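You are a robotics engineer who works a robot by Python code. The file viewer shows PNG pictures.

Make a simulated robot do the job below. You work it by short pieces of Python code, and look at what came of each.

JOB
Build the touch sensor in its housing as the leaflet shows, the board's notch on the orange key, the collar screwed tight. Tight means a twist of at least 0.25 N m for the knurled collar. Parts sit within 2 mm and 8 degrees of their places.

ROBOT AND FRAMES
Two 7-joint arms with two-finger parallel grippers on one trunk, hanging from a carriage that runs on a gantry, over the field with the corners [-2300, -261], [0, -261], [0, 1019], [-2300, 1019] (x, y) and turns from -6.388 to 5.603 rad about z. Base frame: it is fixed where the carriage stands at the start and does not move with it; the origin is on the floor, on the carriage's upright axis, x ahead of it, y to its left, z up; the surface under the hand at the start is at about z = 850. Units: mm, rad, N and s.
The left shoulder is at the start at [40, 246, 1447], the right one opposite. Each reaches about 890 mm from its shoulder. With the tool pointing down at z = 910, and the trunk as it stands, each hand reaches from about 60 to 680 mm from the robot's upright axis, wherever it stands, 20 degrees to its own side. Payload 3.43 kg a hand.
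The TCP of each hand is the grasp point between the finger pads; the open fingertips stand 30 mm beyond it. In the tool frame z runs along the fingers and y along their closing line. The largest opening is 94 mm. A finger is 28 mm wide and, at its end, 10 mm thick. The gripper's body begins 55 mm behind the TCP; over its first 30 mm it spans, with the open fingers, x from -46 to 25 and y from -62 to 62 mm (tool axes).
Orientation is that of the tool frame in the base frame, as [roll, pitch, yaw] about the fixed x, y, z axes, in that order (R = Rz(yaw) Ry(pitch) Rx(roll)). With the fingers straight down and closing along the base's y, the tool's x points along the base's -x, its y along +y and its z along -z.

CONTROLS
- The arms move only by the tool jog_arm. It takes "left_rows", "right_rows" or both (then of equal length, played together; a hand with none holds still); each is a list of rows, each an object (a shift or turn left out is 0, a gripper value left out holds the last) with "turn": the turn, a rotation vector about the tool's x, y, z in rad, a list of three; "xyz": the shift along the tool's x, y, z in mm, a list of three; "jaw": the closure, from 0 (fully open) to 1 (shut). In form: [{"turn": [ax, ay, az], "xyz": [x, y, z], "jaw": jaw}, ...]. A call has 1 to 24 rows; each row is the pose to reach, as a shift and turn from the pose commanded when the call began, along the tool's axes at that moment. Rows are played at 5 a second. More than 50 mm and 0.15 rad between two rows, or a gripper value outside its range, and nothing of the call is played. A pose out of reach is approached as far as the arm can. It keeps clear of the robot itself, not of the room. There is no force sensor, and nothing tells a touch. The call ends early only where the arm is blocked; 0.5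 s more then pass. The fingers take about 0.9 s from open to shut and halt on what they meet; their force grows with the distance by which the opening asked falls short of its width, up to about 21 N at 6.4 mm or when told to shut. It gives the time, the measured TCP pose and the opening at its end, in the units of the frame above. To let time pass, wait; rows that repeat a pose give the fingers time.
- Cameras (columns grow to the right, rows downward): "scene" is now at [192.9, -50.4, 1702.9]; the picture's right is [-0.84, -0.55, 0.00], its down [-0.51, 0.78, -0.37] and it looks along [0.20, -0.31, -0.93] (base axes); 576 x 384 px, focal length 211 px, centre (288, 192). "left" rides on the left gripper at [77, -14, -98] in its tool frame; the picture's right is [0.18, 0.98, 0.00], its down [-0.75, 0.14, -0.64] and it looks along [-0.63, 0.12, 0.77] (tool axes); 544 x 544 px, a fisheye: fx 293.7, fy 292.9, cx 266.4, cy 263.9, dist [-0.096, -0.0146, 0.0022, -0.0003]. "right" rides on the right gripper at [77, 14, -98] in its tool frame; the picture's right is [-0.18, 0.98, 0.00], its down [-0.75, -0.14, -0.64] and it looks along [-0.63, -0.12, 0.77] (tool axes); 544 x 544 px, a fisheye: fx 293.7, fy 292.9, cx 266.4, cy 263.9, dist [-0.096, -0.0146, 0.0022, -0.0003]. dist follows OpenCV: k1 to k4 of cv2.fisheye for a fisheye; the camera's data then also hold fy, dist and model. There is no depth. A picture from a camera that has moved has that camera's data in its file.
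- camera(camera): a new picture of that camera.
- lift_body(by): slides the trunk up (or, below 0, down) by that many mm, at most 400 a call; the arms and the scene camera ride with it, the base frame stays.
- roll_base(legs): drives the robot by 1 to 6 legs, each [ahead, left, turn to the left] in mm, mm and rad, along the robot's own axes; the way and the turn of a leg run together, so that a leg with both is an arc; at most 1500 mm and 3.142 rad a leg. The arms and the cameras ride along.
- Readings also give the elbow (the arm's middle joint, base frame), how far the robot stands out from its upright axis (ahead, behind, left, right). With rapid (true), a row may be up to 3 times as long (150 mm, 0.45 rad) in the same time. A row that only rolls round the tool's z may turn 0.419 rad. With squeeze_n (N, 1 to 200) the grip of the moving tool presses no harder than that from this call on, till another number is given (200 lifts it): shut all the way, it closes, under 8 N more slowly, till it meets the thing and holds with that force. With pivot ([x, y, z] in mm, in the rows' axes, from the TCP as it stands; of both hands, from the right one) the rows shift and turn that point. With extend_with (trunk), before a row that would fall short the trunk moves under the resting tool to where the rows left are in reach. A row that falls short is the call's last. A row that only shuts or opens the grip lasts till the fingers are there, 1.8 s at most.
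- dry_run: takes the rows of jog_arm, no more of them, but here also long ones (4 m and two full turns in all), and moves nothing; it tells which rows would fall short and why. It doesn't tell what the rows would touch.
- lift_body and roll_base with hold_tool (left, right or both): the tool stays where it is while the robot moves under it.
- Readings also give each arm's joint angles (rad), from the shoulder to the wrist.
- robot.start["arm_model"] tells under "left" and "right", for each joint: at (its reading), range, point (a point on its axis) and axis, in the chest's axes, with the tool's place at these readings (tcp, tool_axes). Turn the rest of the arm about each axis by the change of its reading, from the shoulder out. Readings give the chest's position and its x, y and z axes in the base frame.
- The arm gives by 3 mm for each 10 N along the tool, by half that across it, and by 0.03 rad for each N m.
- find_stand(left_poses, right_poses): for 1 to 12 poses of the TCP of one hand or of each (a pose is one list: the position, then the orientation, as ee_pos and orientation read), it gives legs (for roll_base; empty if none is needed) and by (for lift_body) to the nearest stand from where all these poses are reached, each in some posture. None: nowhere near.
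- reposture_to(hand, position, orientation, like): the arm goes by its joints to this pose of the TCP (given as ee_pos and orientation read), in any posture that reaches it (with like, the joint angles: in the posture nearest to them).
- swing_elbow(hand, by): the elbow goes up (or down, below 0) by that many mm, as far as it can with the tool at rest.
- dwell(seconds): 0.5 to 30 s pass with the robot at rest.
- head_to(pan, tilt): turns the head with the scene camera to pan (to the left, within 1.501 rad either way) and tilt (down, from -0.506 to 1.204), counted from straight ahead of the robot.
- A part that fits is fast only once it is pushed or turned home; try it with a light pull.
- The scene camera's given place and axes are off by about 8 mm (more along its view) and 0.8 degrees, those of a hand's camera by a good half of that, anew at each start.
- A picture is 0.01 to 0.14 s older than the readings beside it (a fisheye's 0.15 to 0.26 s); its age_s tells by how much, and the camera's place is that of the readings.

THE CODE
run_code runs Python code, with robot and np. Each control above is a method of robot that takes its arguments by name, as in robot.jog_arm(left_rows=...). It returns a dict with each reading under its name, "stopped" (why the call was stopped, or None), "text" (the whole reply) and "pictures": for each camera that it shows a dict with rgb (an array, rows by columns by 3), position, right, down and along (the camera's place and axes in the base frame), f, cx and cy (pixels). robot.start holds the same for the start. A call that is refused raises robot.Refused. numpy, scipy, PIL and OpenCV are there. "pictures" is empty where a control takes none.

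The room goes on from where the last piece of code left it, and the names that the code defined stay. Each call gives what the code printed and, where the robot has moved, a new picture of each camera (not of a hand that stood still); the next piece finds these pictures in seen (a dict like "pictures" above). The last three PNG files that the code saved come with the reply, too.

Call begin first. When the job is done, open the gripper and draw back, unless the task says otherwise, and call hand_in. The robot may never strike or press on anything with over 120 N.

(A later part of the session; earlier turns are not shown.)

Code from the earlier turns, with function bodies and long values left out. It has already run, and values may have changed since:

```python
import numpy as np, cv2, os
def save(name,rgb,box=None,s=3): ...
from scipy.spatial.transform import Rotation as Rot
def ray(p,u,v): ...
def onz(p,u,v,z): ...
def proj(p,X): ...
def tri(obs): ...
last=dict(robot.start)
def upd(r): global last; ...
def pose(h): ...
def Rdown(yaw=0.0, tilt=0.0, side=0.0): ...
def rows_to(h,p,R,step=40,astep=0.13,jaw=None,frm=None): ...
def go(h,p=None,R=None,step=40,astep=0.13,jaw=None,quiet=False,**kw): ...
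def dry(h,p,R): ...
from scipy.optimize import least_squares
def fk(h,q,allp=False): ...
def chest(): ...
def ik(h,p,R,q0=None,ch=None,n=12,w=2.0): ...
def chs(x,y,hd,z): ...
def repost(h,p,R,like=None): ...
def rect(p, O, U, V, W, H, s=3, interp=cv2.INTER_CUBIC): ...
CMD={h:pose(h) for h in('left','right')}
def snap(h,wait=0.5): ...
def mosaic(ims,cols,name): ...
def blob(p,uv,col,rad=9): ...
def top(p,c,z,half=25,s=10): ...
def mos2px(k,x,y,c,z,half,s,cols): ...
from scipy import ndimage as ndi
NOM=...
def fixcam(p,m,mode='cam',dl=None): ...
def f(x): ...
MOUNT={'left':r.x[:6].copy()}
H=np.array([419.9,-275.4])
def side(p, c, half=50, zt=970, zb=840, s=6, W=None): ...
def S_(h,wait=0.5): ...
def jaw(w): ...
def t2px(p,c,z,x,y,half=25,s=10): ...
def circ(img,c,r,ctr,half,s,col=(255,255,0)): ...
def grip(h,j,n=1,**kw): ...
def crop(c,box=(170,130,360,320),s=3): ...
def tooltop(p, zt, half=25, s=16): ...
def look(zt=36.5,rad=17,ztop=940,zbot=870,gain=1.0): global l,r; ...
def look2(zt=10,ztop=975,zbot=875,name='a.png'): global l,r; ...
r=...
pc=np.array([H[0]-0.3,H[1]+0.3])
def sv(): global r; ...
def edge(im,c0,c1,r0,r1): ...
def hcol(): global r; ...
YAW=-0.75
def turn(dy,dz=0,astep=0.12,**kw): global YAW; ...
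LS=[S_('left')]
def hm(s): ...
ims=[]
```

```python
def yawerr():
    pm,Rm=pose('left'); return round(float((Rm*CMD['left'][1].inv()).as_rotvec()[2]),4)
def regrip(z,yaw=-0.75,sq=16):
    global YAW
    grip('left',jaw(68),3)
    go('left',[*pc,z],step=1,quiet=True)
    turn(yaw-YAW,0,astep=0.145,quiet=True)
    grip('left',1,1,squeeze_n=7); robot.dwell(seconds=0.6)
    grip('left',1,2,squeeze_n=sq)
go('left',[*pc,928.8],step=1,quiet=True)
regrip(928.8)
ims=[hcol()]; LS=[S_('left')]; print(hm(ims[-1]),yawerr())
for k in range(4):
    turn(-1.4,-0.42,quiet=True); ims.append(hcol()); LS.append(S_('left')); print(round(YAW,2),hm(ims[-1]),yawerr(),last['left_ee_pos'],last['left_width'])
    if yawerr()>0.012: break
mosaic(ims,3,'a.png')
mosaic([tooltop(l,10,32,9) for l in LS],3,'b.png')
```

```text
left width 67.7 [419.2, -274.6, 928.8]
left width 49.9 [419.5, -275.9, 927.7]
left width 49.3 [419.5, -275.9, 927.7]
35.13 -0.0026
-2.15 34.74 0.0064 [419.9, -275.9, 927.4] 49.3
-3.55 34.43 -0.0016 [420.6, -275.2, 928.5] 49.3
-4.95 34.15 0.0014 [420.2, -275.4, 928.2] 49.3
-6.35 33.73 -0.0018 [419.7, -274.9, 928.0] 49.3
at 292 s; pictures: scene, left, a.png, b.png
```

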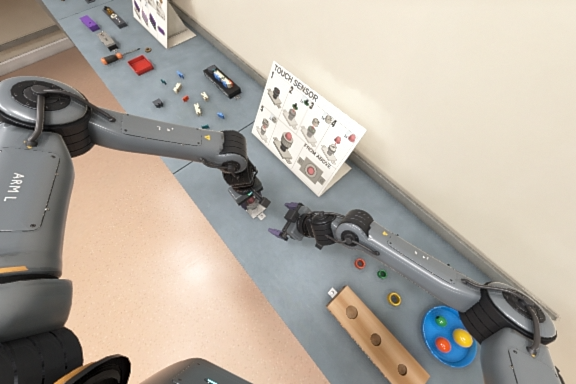

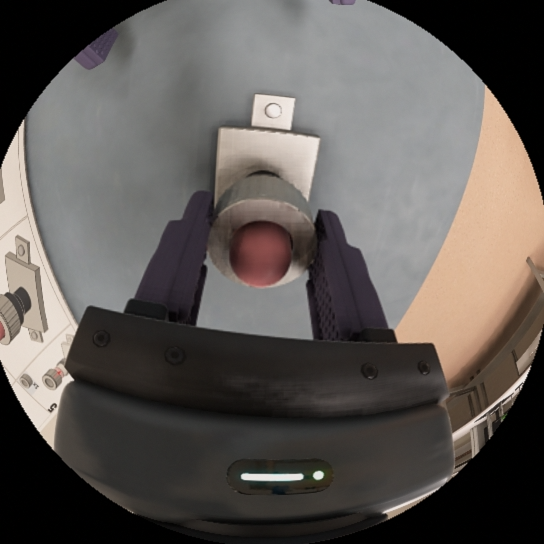

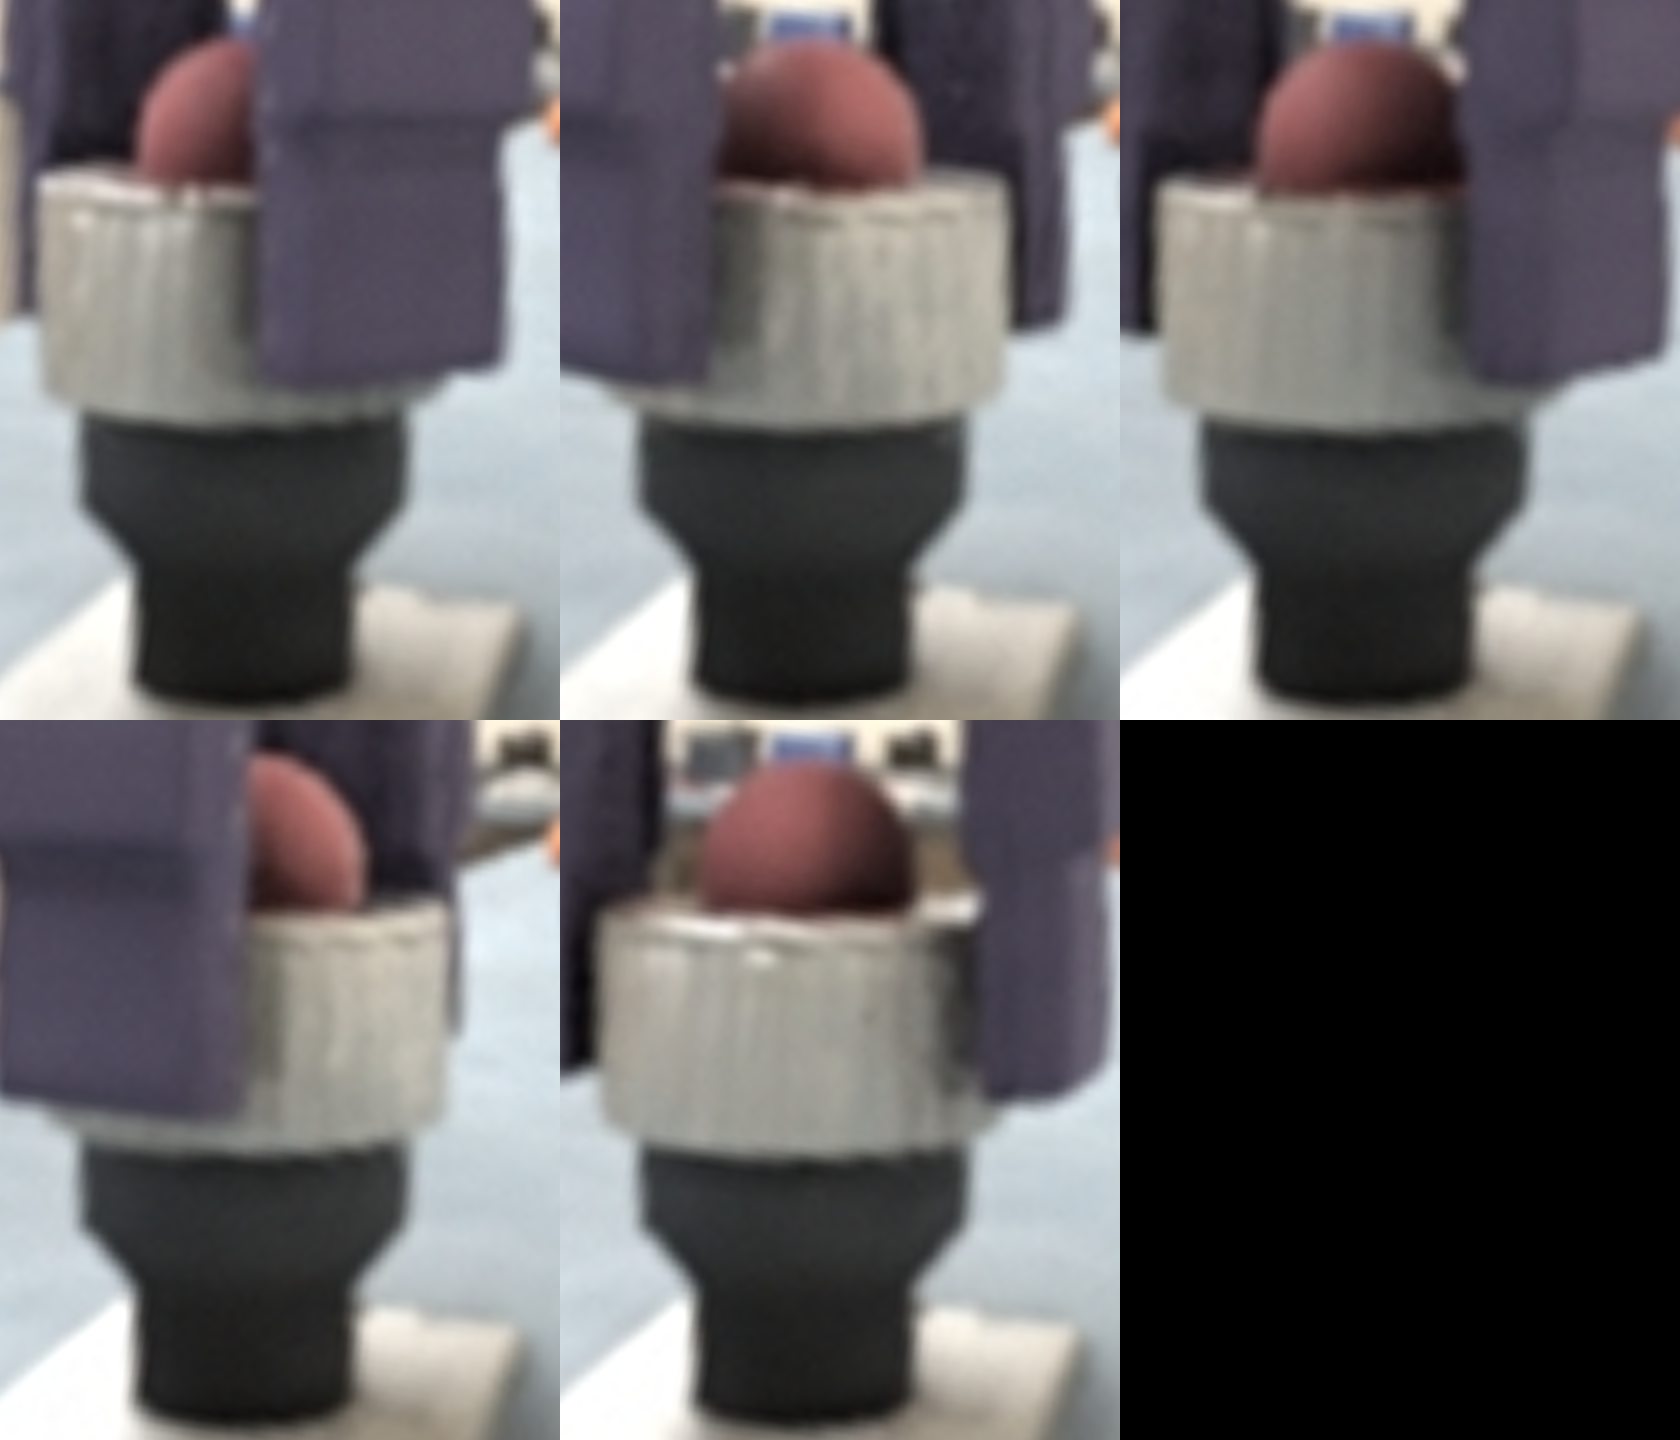

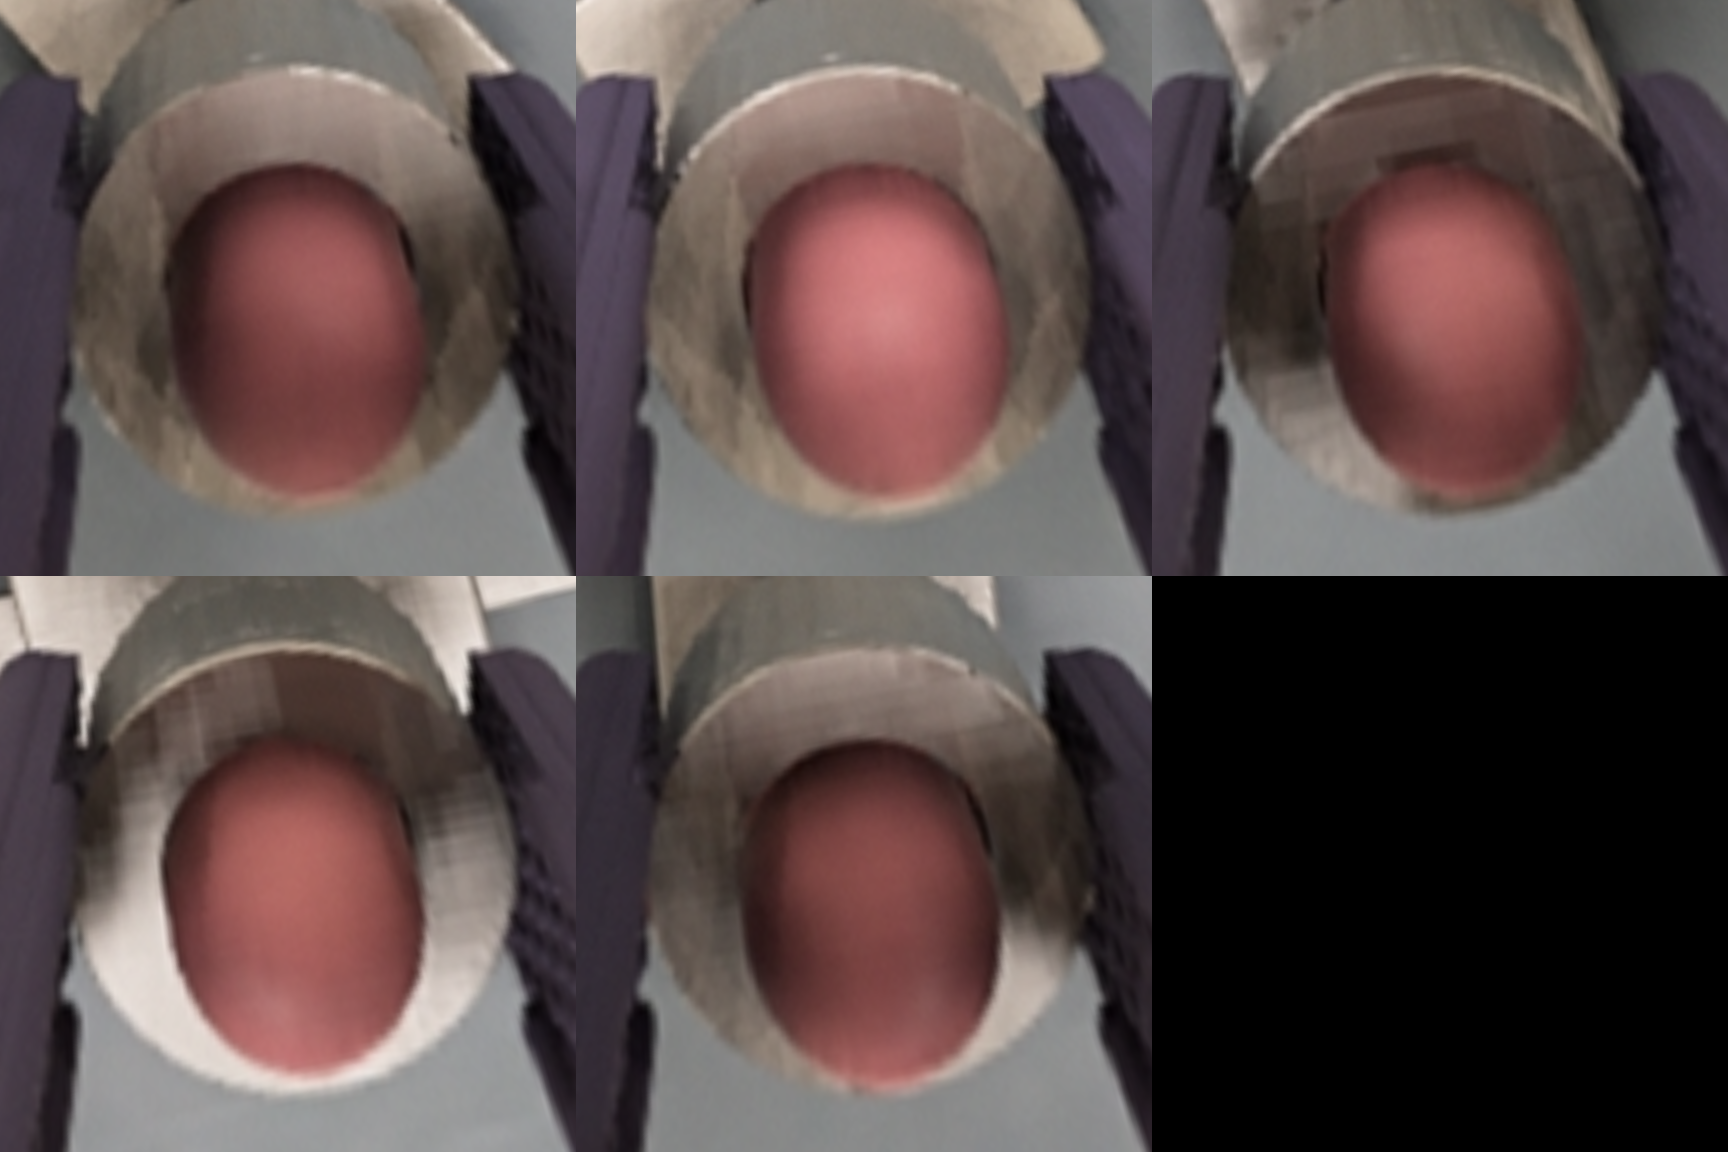

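```python
go('left',[*pc,927.6],step=1,quiet=True)
regrip(927.6)
ims=[hcol()]; LS=[S_('left')]; print(hm(ims[-1]),yawerr())
for k in range(8):
    turn(-0.7,-0.19,quiet=True); ims.append(hcol()); LS.append(S_('left')); print(round(YAW,2),hm(ims[-1]),yawerr(),last['left_ee_pos'],last['left_width'])
    if yawerr()>0.010: break
mosaic([i[::2,::2] for i in ims],5,'a.png')
```

```text
left width 67.4 [420.3, -277.0, 928.2]
left width 49.4 [419.8, -275.2, 928.1]
left width 48.9 [419.8, -275.2, 928.1]
33.78 0.0034
-1.45 33.54 -0.0026 [419.7, -275.2, 927.9] 48.9
-2.15 33.36 0.0034 [419.5, -275.2, 927.7] 48.9
-2.85 33.13 -0.0036 [420.8, -276.2, 927.1] 48.9
-3.55 33.03 -0.0056 [420.8, -276.1, 926.8] 48.9
-4.25 32.81 0.0014 [420.9, -276.0, 926.7] 48.9
-4.95 32.57 -0.0016 [420.0, -274.9, 926.3] 48.9
-5.65 32.37 0.0024 [420.1, -275.3, 925.7] 48.8
-6.35 32.32 -0.0028 [420.1, -275.4, 925.6] 48.8
at 328 s; pictures: scene, a.png
```

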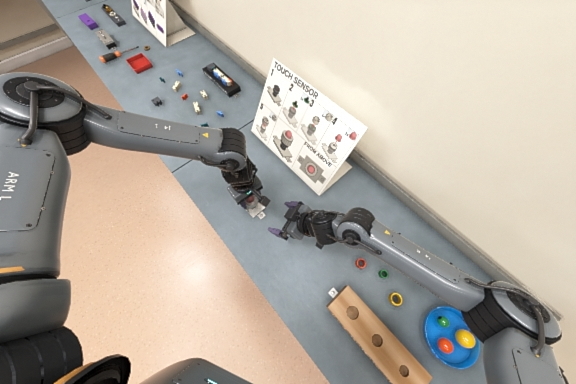

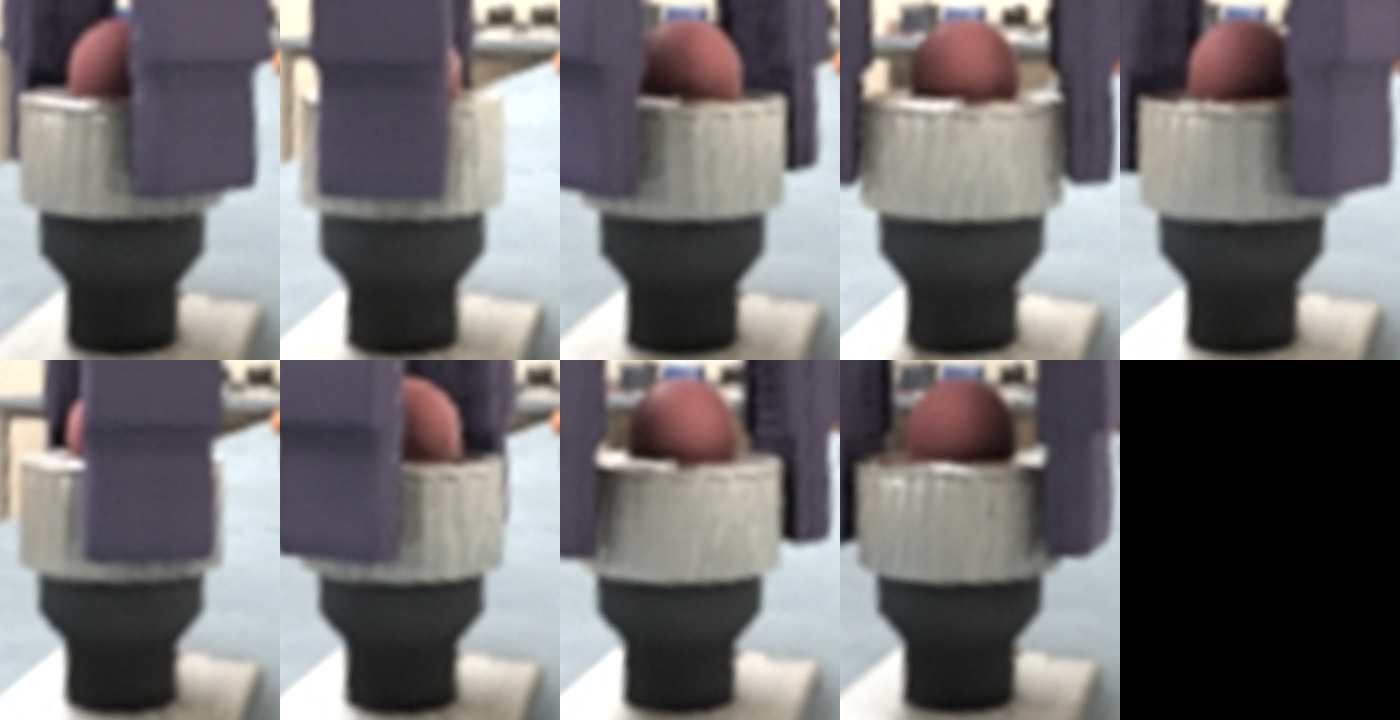

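```python
go('left',[*pc,926.3],step=1,quiet=True)
regrip(926.3)
ims=[hcol()]; LS=[S_('left')]; print(hm(ims[-1]),yawerr())
for k in range(14):
    turn(-0.4,-0.1,astep=0.1,quiet=True); ims.append(hcol()); LS.append(S_('left')); print(round(YAW,2),hm(ims[-1]),yawerr(),last['left_ee_pos'],last['left_width'])
    if yawerr()>0.010: break
mosaic([i[::2,::2] for i in ims],5,'a.png')
```

```text
left width 67.5 [418.7, -274.9, 926.4]
left width 49.5 [420.7, -276.1, 926.2]
left width 49.5 [420.7, -276.1, 926.2]
32.05 -0.0006
-1.15 32.16 0.0004 [420.6, -276.2, 926.0] 49.1
-1.55 32.02 -0.0016 [420.5, -276.2, 925.9] 49.1
-1.95 31.78 -0.0056 [420.2, -275.9, 925.6] 49.1
-2.35 31.77 0.0024 [420.6, -275.0, 926.8] 49.1
-2.75 31.72 -0.0026 [420.5, -275.2, 926.7] 48.5
-3.15 31.46 -0.0046 [420.6, -275.2, 926.6] 48.5
-3.55 31.6 0.0024 [420.8, -275.3, 926.4] 49.0
-3.95 31.53 -0.0006 [418.9, -276.3, 925.7] 48.5
-4.35 31.72 0.0004 [418.8, -276.3, 925.4] 48.8
-4.75 31.64 -0.0006 [420.9, -275.8, 924.5] 49.7
-5.15 31.59 0.0044 [419.7, -275.1, 925.4] 49.6
-5.55 31.61 -0.0006 [419.5, -275.4, 925.6] 49.2
-5.95 31.67 0.0034 [420.6, -274.9, 925.1] 49.5
-6.35 31.57 0.0042 [420.4, -275.5, 924.7] 49.6
at 374 s; pictures: scene, a.png
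```

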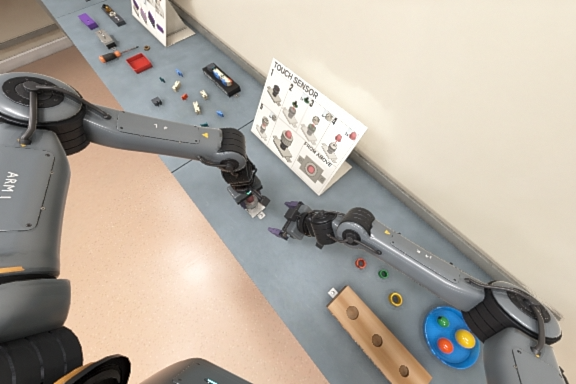

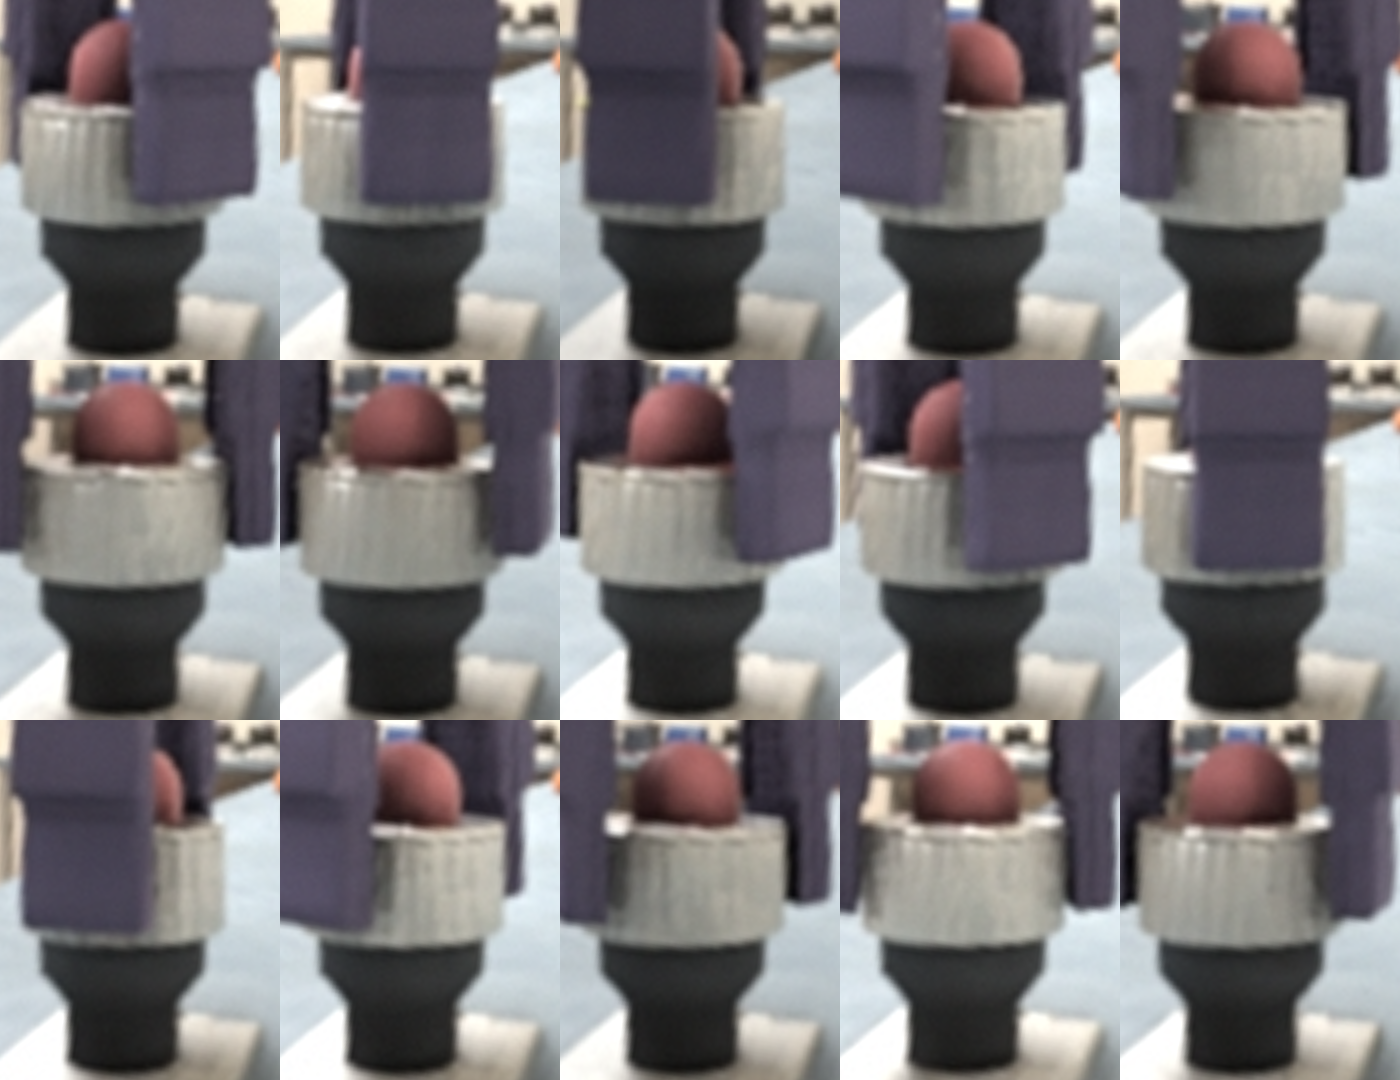

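```python
def unwrap(p,zt=10,R=24.8,a0=-70,a1=70,s=6):
    # collar's side as seen by the left camera, in tool angles
    a=np.radians(np.arange(a0*s,a1*s)/s); z=np.arange(zt,zt+26,0.25)
    X=p['tcp2']+p['R2'].apply(np.stack([R*np.cos(a)[None]+0*z[:,None],R*np.sin(a)[None]+0*z[:,None],z[:,None]+0*a[None]],-1).reshape(-1,3))
    m=proj(p,X).reshape(len(z),len(a),2).astype(np.float32)
    return cv2.remap(p['rgb'],m[...,0],m[...,1],cv2.INTER_CUBIC)
def enh(im,k=5):
    g=im.astype(float).mean(2); g=g-ndi.gaussian_filter(g,20); return np.repeat(np.clip(128+g*k,0,255).astype(np.uint8)[...,None],3,2)
mosaic([enh(unwrap(l),7) for l in LS],1,'a.png')
def unw2(s):
    a=np.radians(np.arange(-70*6,70*6)/6); x=(244+200*np.sin(a)).astype(np.float32); y=np.arange(260,420,1.6).astype(np.float32)
    return cv2.remap(s,x[None]+0*y[:,None],y[:,None]+0*x[None],cv2.INTER_CUBIC)
mosaic([enh(unw2(s),7) for s in ims],1,'b.png')
```

```text
at 374 s; pictures: a.png, b.png
```

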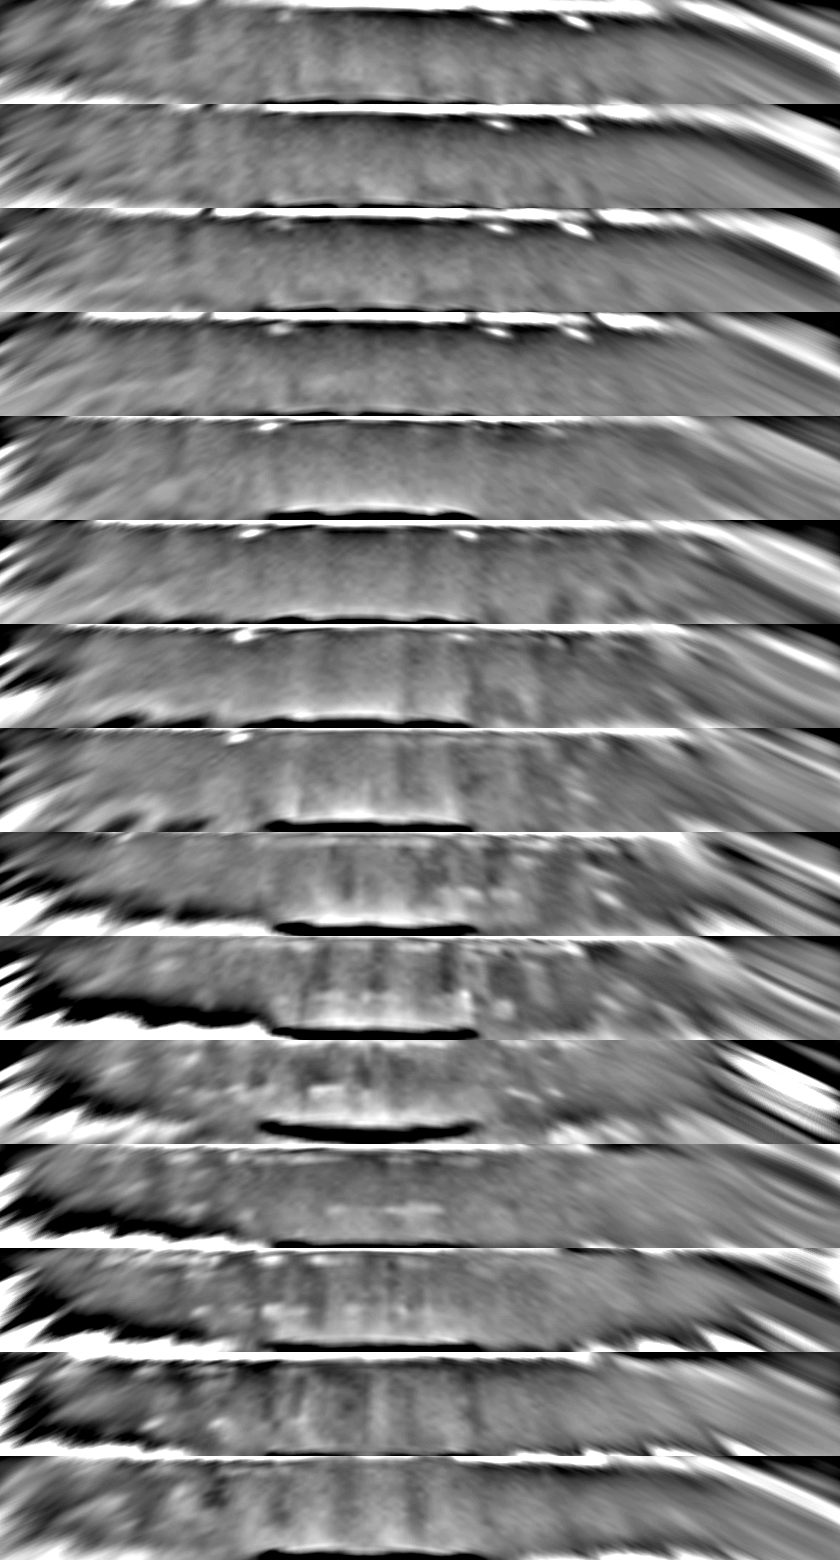

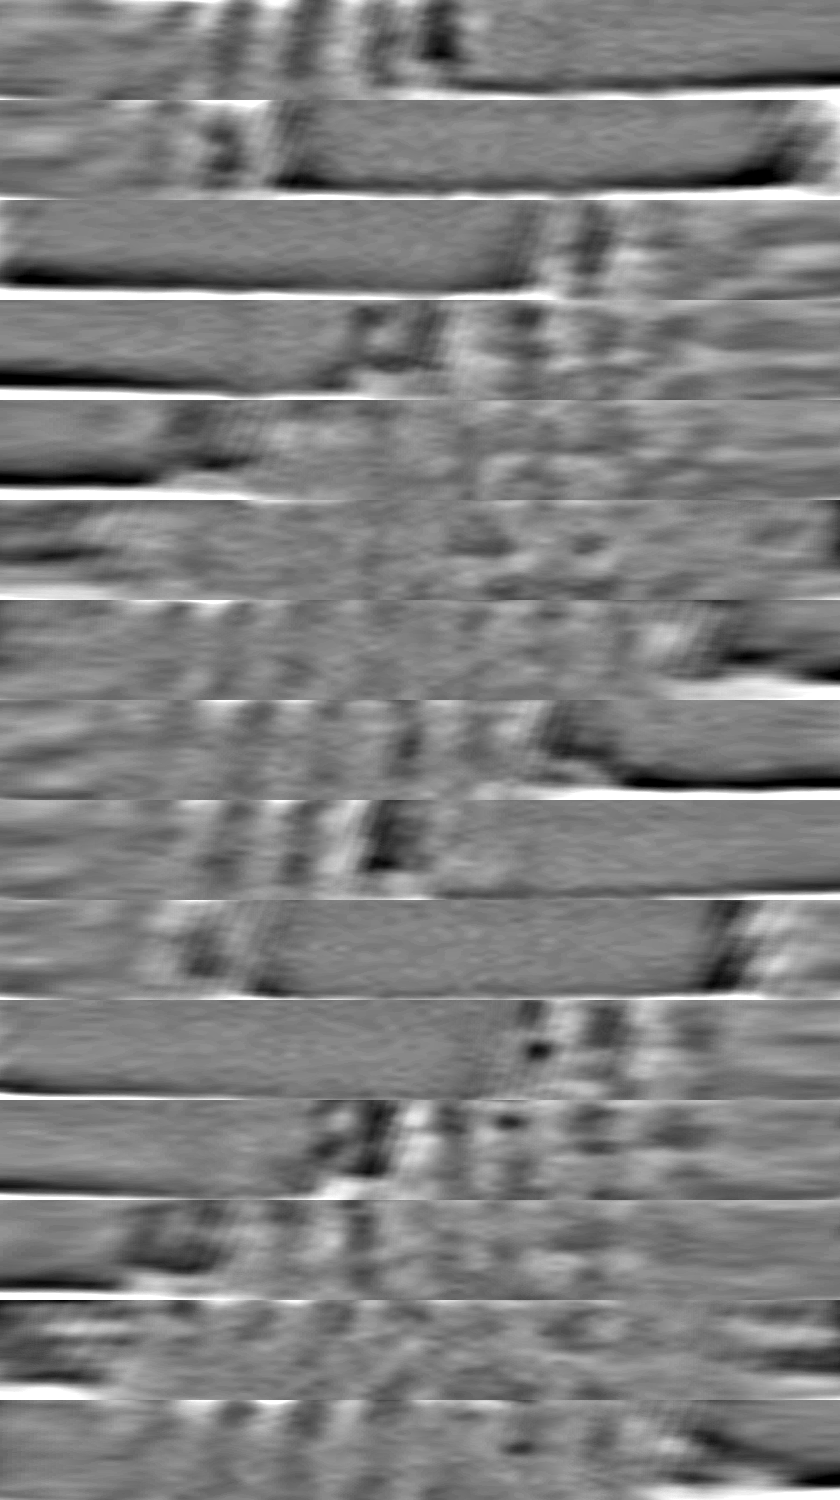

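```python
def toolrays(uv):
    t0,C0=NOM['left']; m=MOUNT['left']; C=Rot.from_rotvec(m[3:6]).as_matrix()@C0
    p=dict(LS[0]); p['position']=t0+m[:3]; p['right'],p['down'],p['along']=C.T
    return p,np.array([ray(p,u,v)[1] for u,v in uv])
def relrot(a,b,ztab=75):
    ga=cv2.cvtColor(a['rgb'],cv2.COLOR_RGB2GRAY); gb=cv2.cvtColor(b['rgb'],cv2.COLOR_RGB2GRAY)
    def nrm(g):
        g=cv2.GaussianBlur(g.astype(np.float32),(0,0),0.8); m=cv2.GaussianBlur(g,(0,0),8); return np.clip(128+250*(g-m)/(m+20),0,255).astype(np.uint8)
    mask=np.zeros((544,544),np.uint8); cv2.circle(mask,(266,264),270,255,-1)
    cv2.fillPoly(mask,[np.array([(135,165),(400,165),(440,320),(470,340),(470,544),(40,544),(45,290),(110,280)])],0)
    mask[ndi.minimum_filter(ga,15)<12]=0
    p0=cv2.goodFeaturesToTrack(ga,150,0.02,6,mask=mask)
    p1,st,er=cv2.calcOpticalFlowPyrLK(nrm(ga),nrm(gb),p0,None,winSize=(15,15),maxLevel=2)
    ok=st.ravel()==1; p0=p0[ok,0]; p1=p1[ok,0]
    p,d=toolrays(p0); o=p['position']
    s=np.where(d[:,2]>0.2,(ztab-o[2])/np.maximum(d[:,2],0.2),500); X=o+d*s[:,None]
    f=lambda x:np.r_[(proj(p,Rot.from_rotvec(x[:3]).inv().apply(X-x[3:]))-p1).ravel(),x[:2]*20,x[3:]*0.2]
    r=least_squares(f,np.zeros(6),loss='cauchy',f_scale=0.2,x_scale=[1e-3]*3+[.3]*3)
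    return 'n=%d dturn(cw+)=%.4f tilt=%s shift=%s res=%.2f'%(len(p0),r.x[2],r.x[:2].round(4).tolist(),r.x[3:].round(2).tolist(),np.median(np.abs(r.fun)))
A=S_('left'); print(last['left_joint angles'],last['left_orientation'])
print('same',relrot(LS[-1],A))
grip('left',jaw(68),3)
Bq=S_('left'); print(last['left_joint angles'],last['left_orientation'])
print('released',relrot(A,Bq))
turn(0.03,quiet=True); Cq=S_('left'); print('check -0.03:',relrot(Bq,Cq))
```

```text
[1.658, 0.719, -2.194, 1.834, -1.004, -0.075, -2.611] [3.142, -0.002, 3.079]
same n=85 dturn(cw+)=0.0002 tilt=[0.0001, 0.0] shift=[0.0, 0.03, -0.03] res=0.01
left width 67.6 [420.7, -275.0, 924.5]
[1.658, 0.719, -2.194, 1.834, -1.004, -0.075, -2.613] [3.142, -0.003, 3.079]
released n=85 dturn(cw+)=-0.0002 tilt=[-0.0002, 0.0003] shift=[-0.16, 0.39, 0.09] res=0.06
check -0.03: n=86 dturn(cw+)=-0.0264 tilt=[0.0009, 0.002] shift=[-0.08, 0.07, -0.22] res=0.20
at 377 s; pictures: scene, left
```

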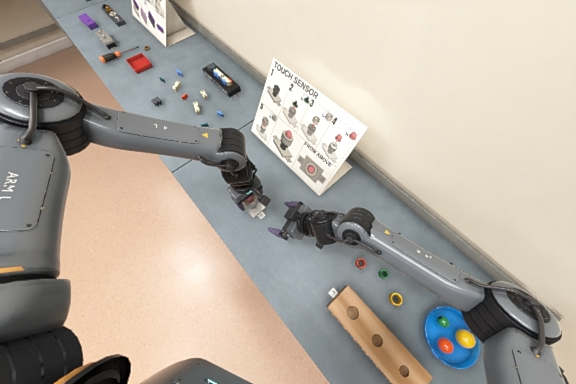

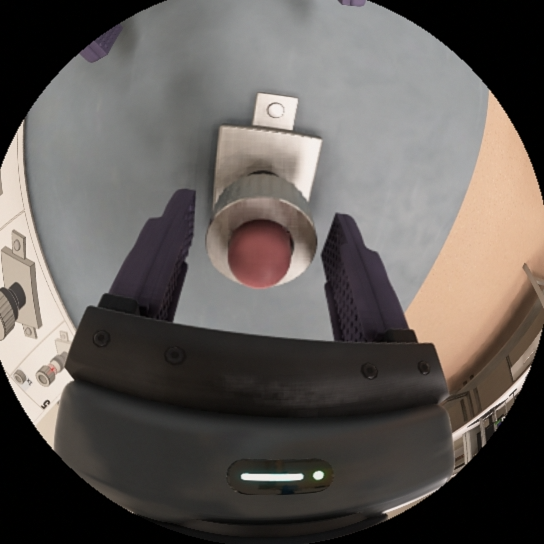

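```python
go('left',[H[0],H[1]+0.1,925.5],step=1,quiet=True); pc=np.array([H[0],H[1]+0.1])
regrip(925.5,-2.6,200)
print(last['left_joint angles'],yawerr())
ims=[hcol()]; LS=[S_('left')]
for k in range(10):
    rr=turn(-0.04,0,quiet=True); q=last['left_joint angles'][6]; y0=yawerr(); t0=last['time_s']
    im0=dict(rr['pictures']['left']) if 'left' in rr['pictures'] else None
    ims.append(hcol()); LS.append(S_('left'))
    print(round(YAW,2),'t',t0,'q7',q,last['left_joint angles'][6],'err',y0,yawerr(),'w',last['left_width'],'h',hm(ims[-1]),relrot(LS[-2],LS[-1])[:26],'| settle',relrot(im0,LS[-1])[:26] if im0 else None)
mosaic([enh(unw2(s),7) for s in ims],1,'b.png')
mosaic([enh(unwrap(l),7) for l in LS],1,'a.png')
```

```text
left width 67.6 [420.7, -275.1, 924.6]
left width 48.9 [420.1, -275.5, 925.2]
left width 48.8 [420.1, -275.6, 925.2]
[1.304, 0.808, -1.702, 1.775, -1.288, -0.246, 1.009] 0.0004
-2.64 t 389.2 q7 0.984 0.972 err 0.0174 0.0034 w 48.8 h 31.72 n=91 dturn(cw+)=0.0344 til | settle None
-2.68 t 390.7 q7 0.942 0.93 err 0.0174 0.0054 w 48.8 h 31.71 n=58 dturn(cw+)=0.0379 til | settle None
-2.72 t 392.1 q7 0.902 0.892 err 0.0174 0.0074 w 48.8 h 31.67 n=52 dturn(cw+)=0.0374 til | settle None
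-2.76 t 393.5 q7 0.866 0.855 err 0.0184 0.0054 w 48.8 h 31.66 n=55 dturn(cw+)=0.0377 til | settle None
-2.8 t 394.9 q7 0.82 0.808 err 0.0184 0.0064 w 48.9 h 31.68 n=53 dturn(cw+)=0.0366 til | settle None
-2.84 t 396.3 q7 0.78 0.77 err 0.0184 0.0064 w 48.9 h 31.71 n=51 dturn(cw+)=0.0362 til | settle None
-2.88 t 397.7 q7 0.744 0.728 err 0.0184 0.0044 w 49.2 h 31.62 n=49 dturn(cw+)=0.0403 til | settle None
-2.92 t 399.1 q7 0.703 0.691 err 0.0184 0.0054 w 49.1 h 31.75 n=59 dturn(cw+)=0.0380 til | settle None
-2.96 t 400.6 q7 0.66 0.651 err 0.0124 0.0024 w 49.2 h 31.69 n=45 dturn(cw+)=0.0064 til | settle None
-3.0 t 402.0 q7 0.618 0.611 err 0.0124 0.0034 w 49.2 h 31.31 n=48 dturn(cw+)=0.0382 til | settle None
at 403 s; pictures: scene, left, b.png, a.png
```

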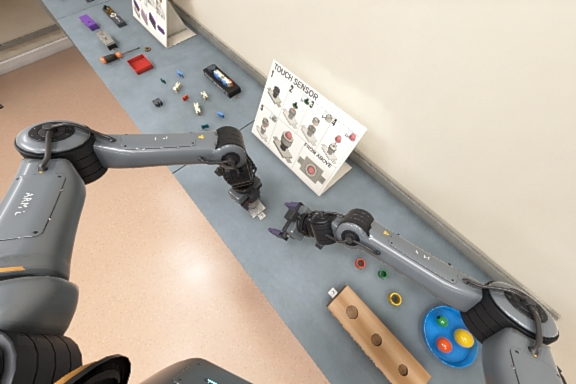

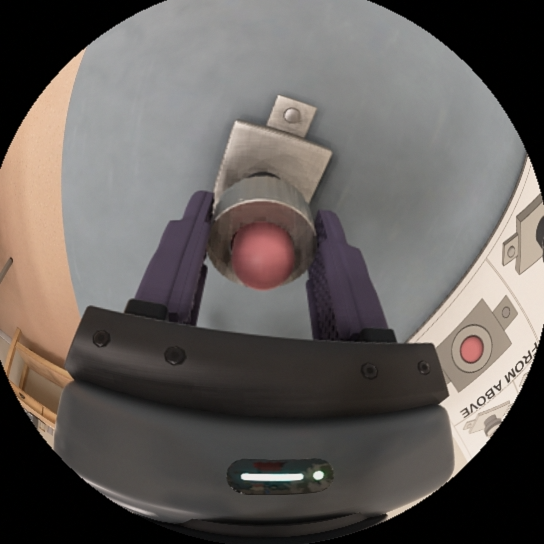

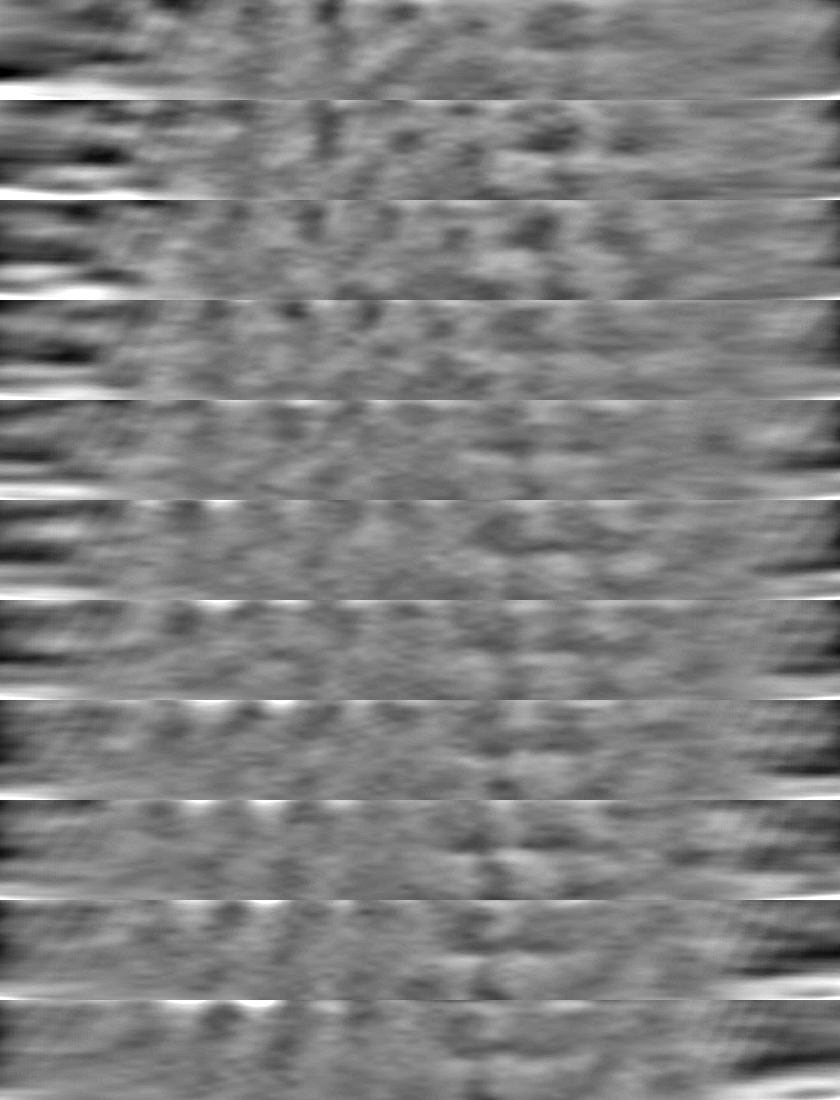

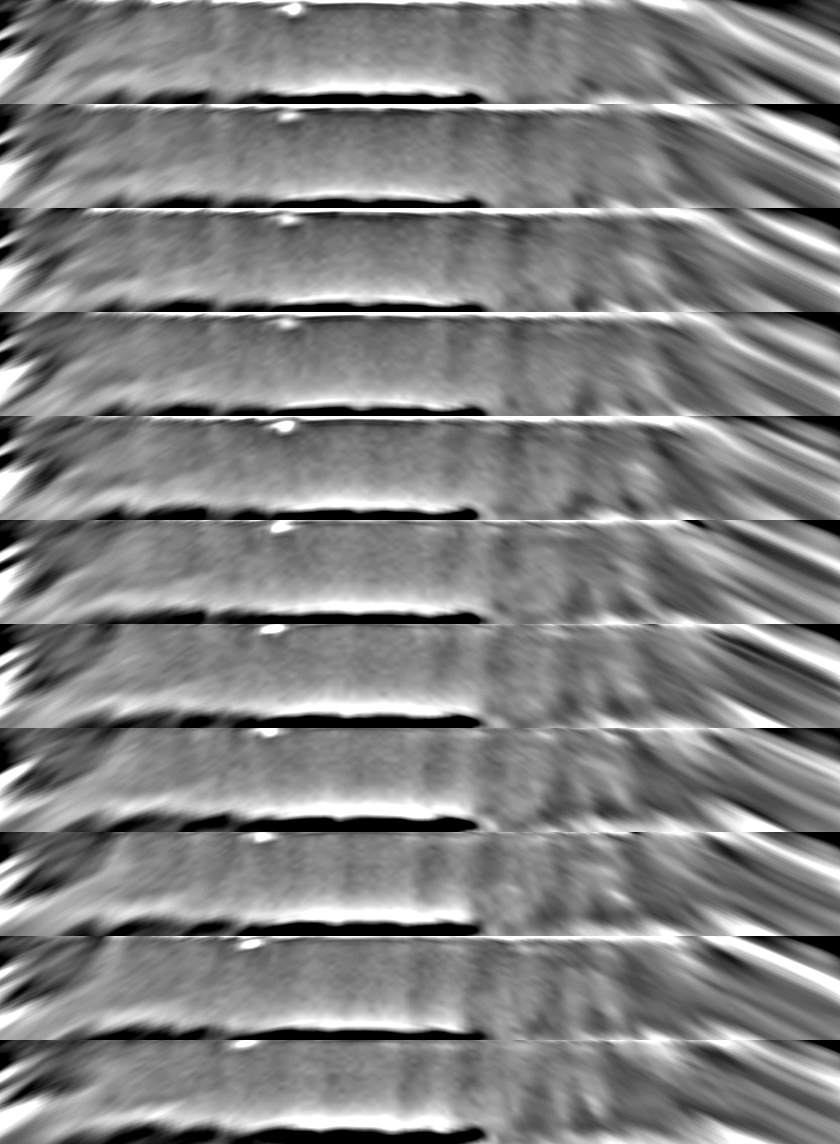

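```python
def steps(n,dy,astep=0.12,pic=False):
    out=[]
    for k in range(n):
        t0=last['time_s']; rr=turn(dy,0,astep=astep,quiet=True); q=last['left_joint angles'][6]; y0=yawerr(); t1=last['time_s']
        upd(robot.dwell(seconds=0.5)); y1=yawerr(); q1=last['left_joint angles'][6]
        upd(robot.dwell(seconds=1.0)); y2=yawerr(); q2=last['left_joint angles'][6]
        print(round(YAW,2),'dur %.1f'%(t1-t0),'err',y0,y1,y2,'dq7',round(q-q2,3),round(q1-q2,3),'w',last['left_width'])
        if pic: ims.append(hcol()); LS.append(S_('left'))
A=S_('left'); qa=last['left_joint angles'][6]
grip('left',jaw(68),3); Bq=S_('left'); print('release',relrot(A,Bq),qa,last['left_joint angles'][6])
turn(0.45,quiet=True); turn(-0.05,quiet=True)
steps(5,-0.04)
steps(3,-0.12)
print(rr.keys(), rr['pictures'].keys())
```

```text
left width 68.3 [419.8, -275.6, 924.9]
release n=46 dturn(cw+)=0.0003 tilt=[-0.0002, -0.0001] shift=[-0.1, 0.49, -0.12] res=0.05 0.611 0.611
-2.64 dur 0.5 err -0.0036 -0.0036 -0.0016 dq7 -0.002 0.0 w 68.3
-2.68 dur 0.4 err 0.0024 0.0004 0.0024 dq7 0.0 0.0 w 68.3
-2.72 dur 0.4 err 0.0044 0.0044 0.0044 dq7 0.0 -0.002 w 68.3
-2.76 dur 0.6 err -0.0026 -0.0006 -0.0006 dq7 -0.002 0.0 w 68.3
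-2.8 dur 0.4 err 0.0044 0.0044 0.0044 dq7 0.0 0.0 w 68.3
-2.92 dur 0.6 err 0.0034 0.0034 0.0034 dq7 0.0 0.0 w 68.3
-3.04 dur 0.9 err 0.0014 0.0014 0.0014 dq7 0.0 0.0 w 68.3
-3.16 dur 0.6 err 0.0044 0.0044 -0.0006 dq7 0.005 0.005 w 68.3
dict_keys(['stopped', 'text', 'time_s', 'left_ee_pos', 'left_orientation', 'left_width', 'left_joint angles', 'left_elbow', 'right_ee_pos', 'right_orientation', 'right_width', 'right_joint angles', 'right_elbow', "left joints allow a turn about the tool's z of", 'trunk travel left (down, up)', 'robot x, y, heading', 'stands out', 'chest position', 'chest axes', 'head pan, tilt', 'pictures']) dict_keys([])
at 423 s; pictures: scene, left
```

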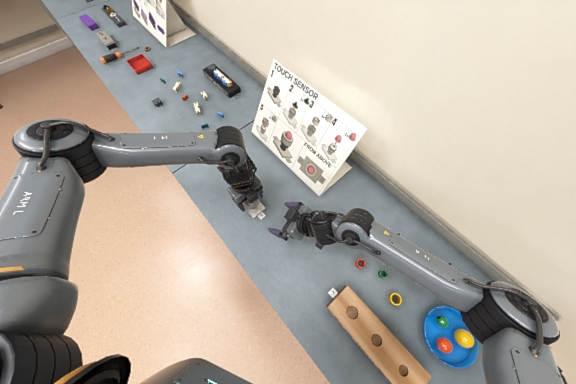

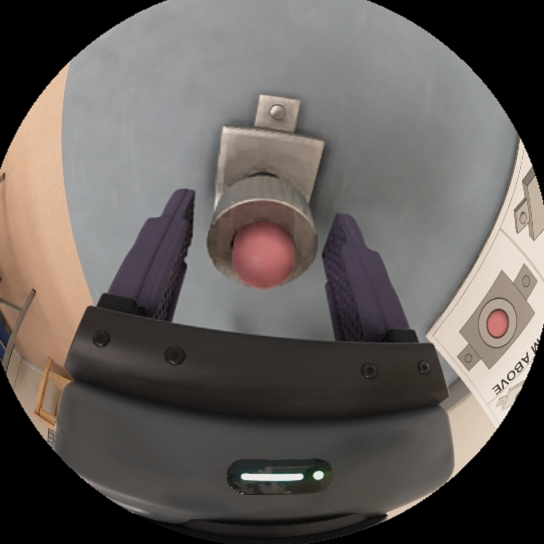

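```python
W0=S_('left'); s0=hcol()
regrip(925.5,-2.6,200)
ims=[hcol()]; LS=[S_('left')]
steps(10,-0.05,pic=True)
print([hm(s) for s in ims])
mosaic([enh(unw2(s),7) for s in ims],1,'b.png')
mosaic([enh(unwrap(l,8),7) for l in LS],1,'a.png')
```

```text
left width 68.3 [420.8, -275.6, 926.1]
left width 49.6 [420.6, -274.2, 925.6]
left width 49.3 [420.6, -274.2, 925.6]
-2.65 dur 0.7 err 0.0094 0.0024 0.0014 dq7 0.007 0.002 w 49.5
-2.7 dur 0.4 err 0.0154 0.0074 0.0054 dq7 0.01 0.005 w 49.2
-2.75 dur 0.6 err 0.0084 0.0024 0.0004 dq7 0.007 0.004 w 49.3
-2.8 dur 0.4 err 0.0094 0.0054 0.0044 dq7 0.005 0.002 w 49.5
-2.85 dur 0.6 err 0.0064 0.0044 0.0004 dq7 0.005 0.003 w 49.1
-2.9 dur 0.6 err 0.0084 0.0054 0.0034 dq7 0.003 0.001 w 48.8
-2.95 dur 0.5 err 0.0154 0.0044 0.0024 dq7 0.012 0.003 w 48.8
-3.0 dur 0.7 err 0.0114 0.0054 0.0034 dq7 0.009 0.002 w 48.9
-3.05 dur 0.6 err 0.0114 0.0064 0.0044 dq7 0.009 0.002 w 49.0
-3.1 dur 0.5 err 0.0154 0.0084 0.0034 dq7 0.01 0.003 w 49.0
[np.float64(31.36), np.float64(31.37), np.float64(31.35), np.float64(31.37), np.float64(31.42), np.float64(31.35), np.float64(31.36), np.float64(31.24), np.float64(31.48), np.float64(31.4), np.float64(31.45)]
at 461 s; pictures: scene, left, b.png, a.png
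```

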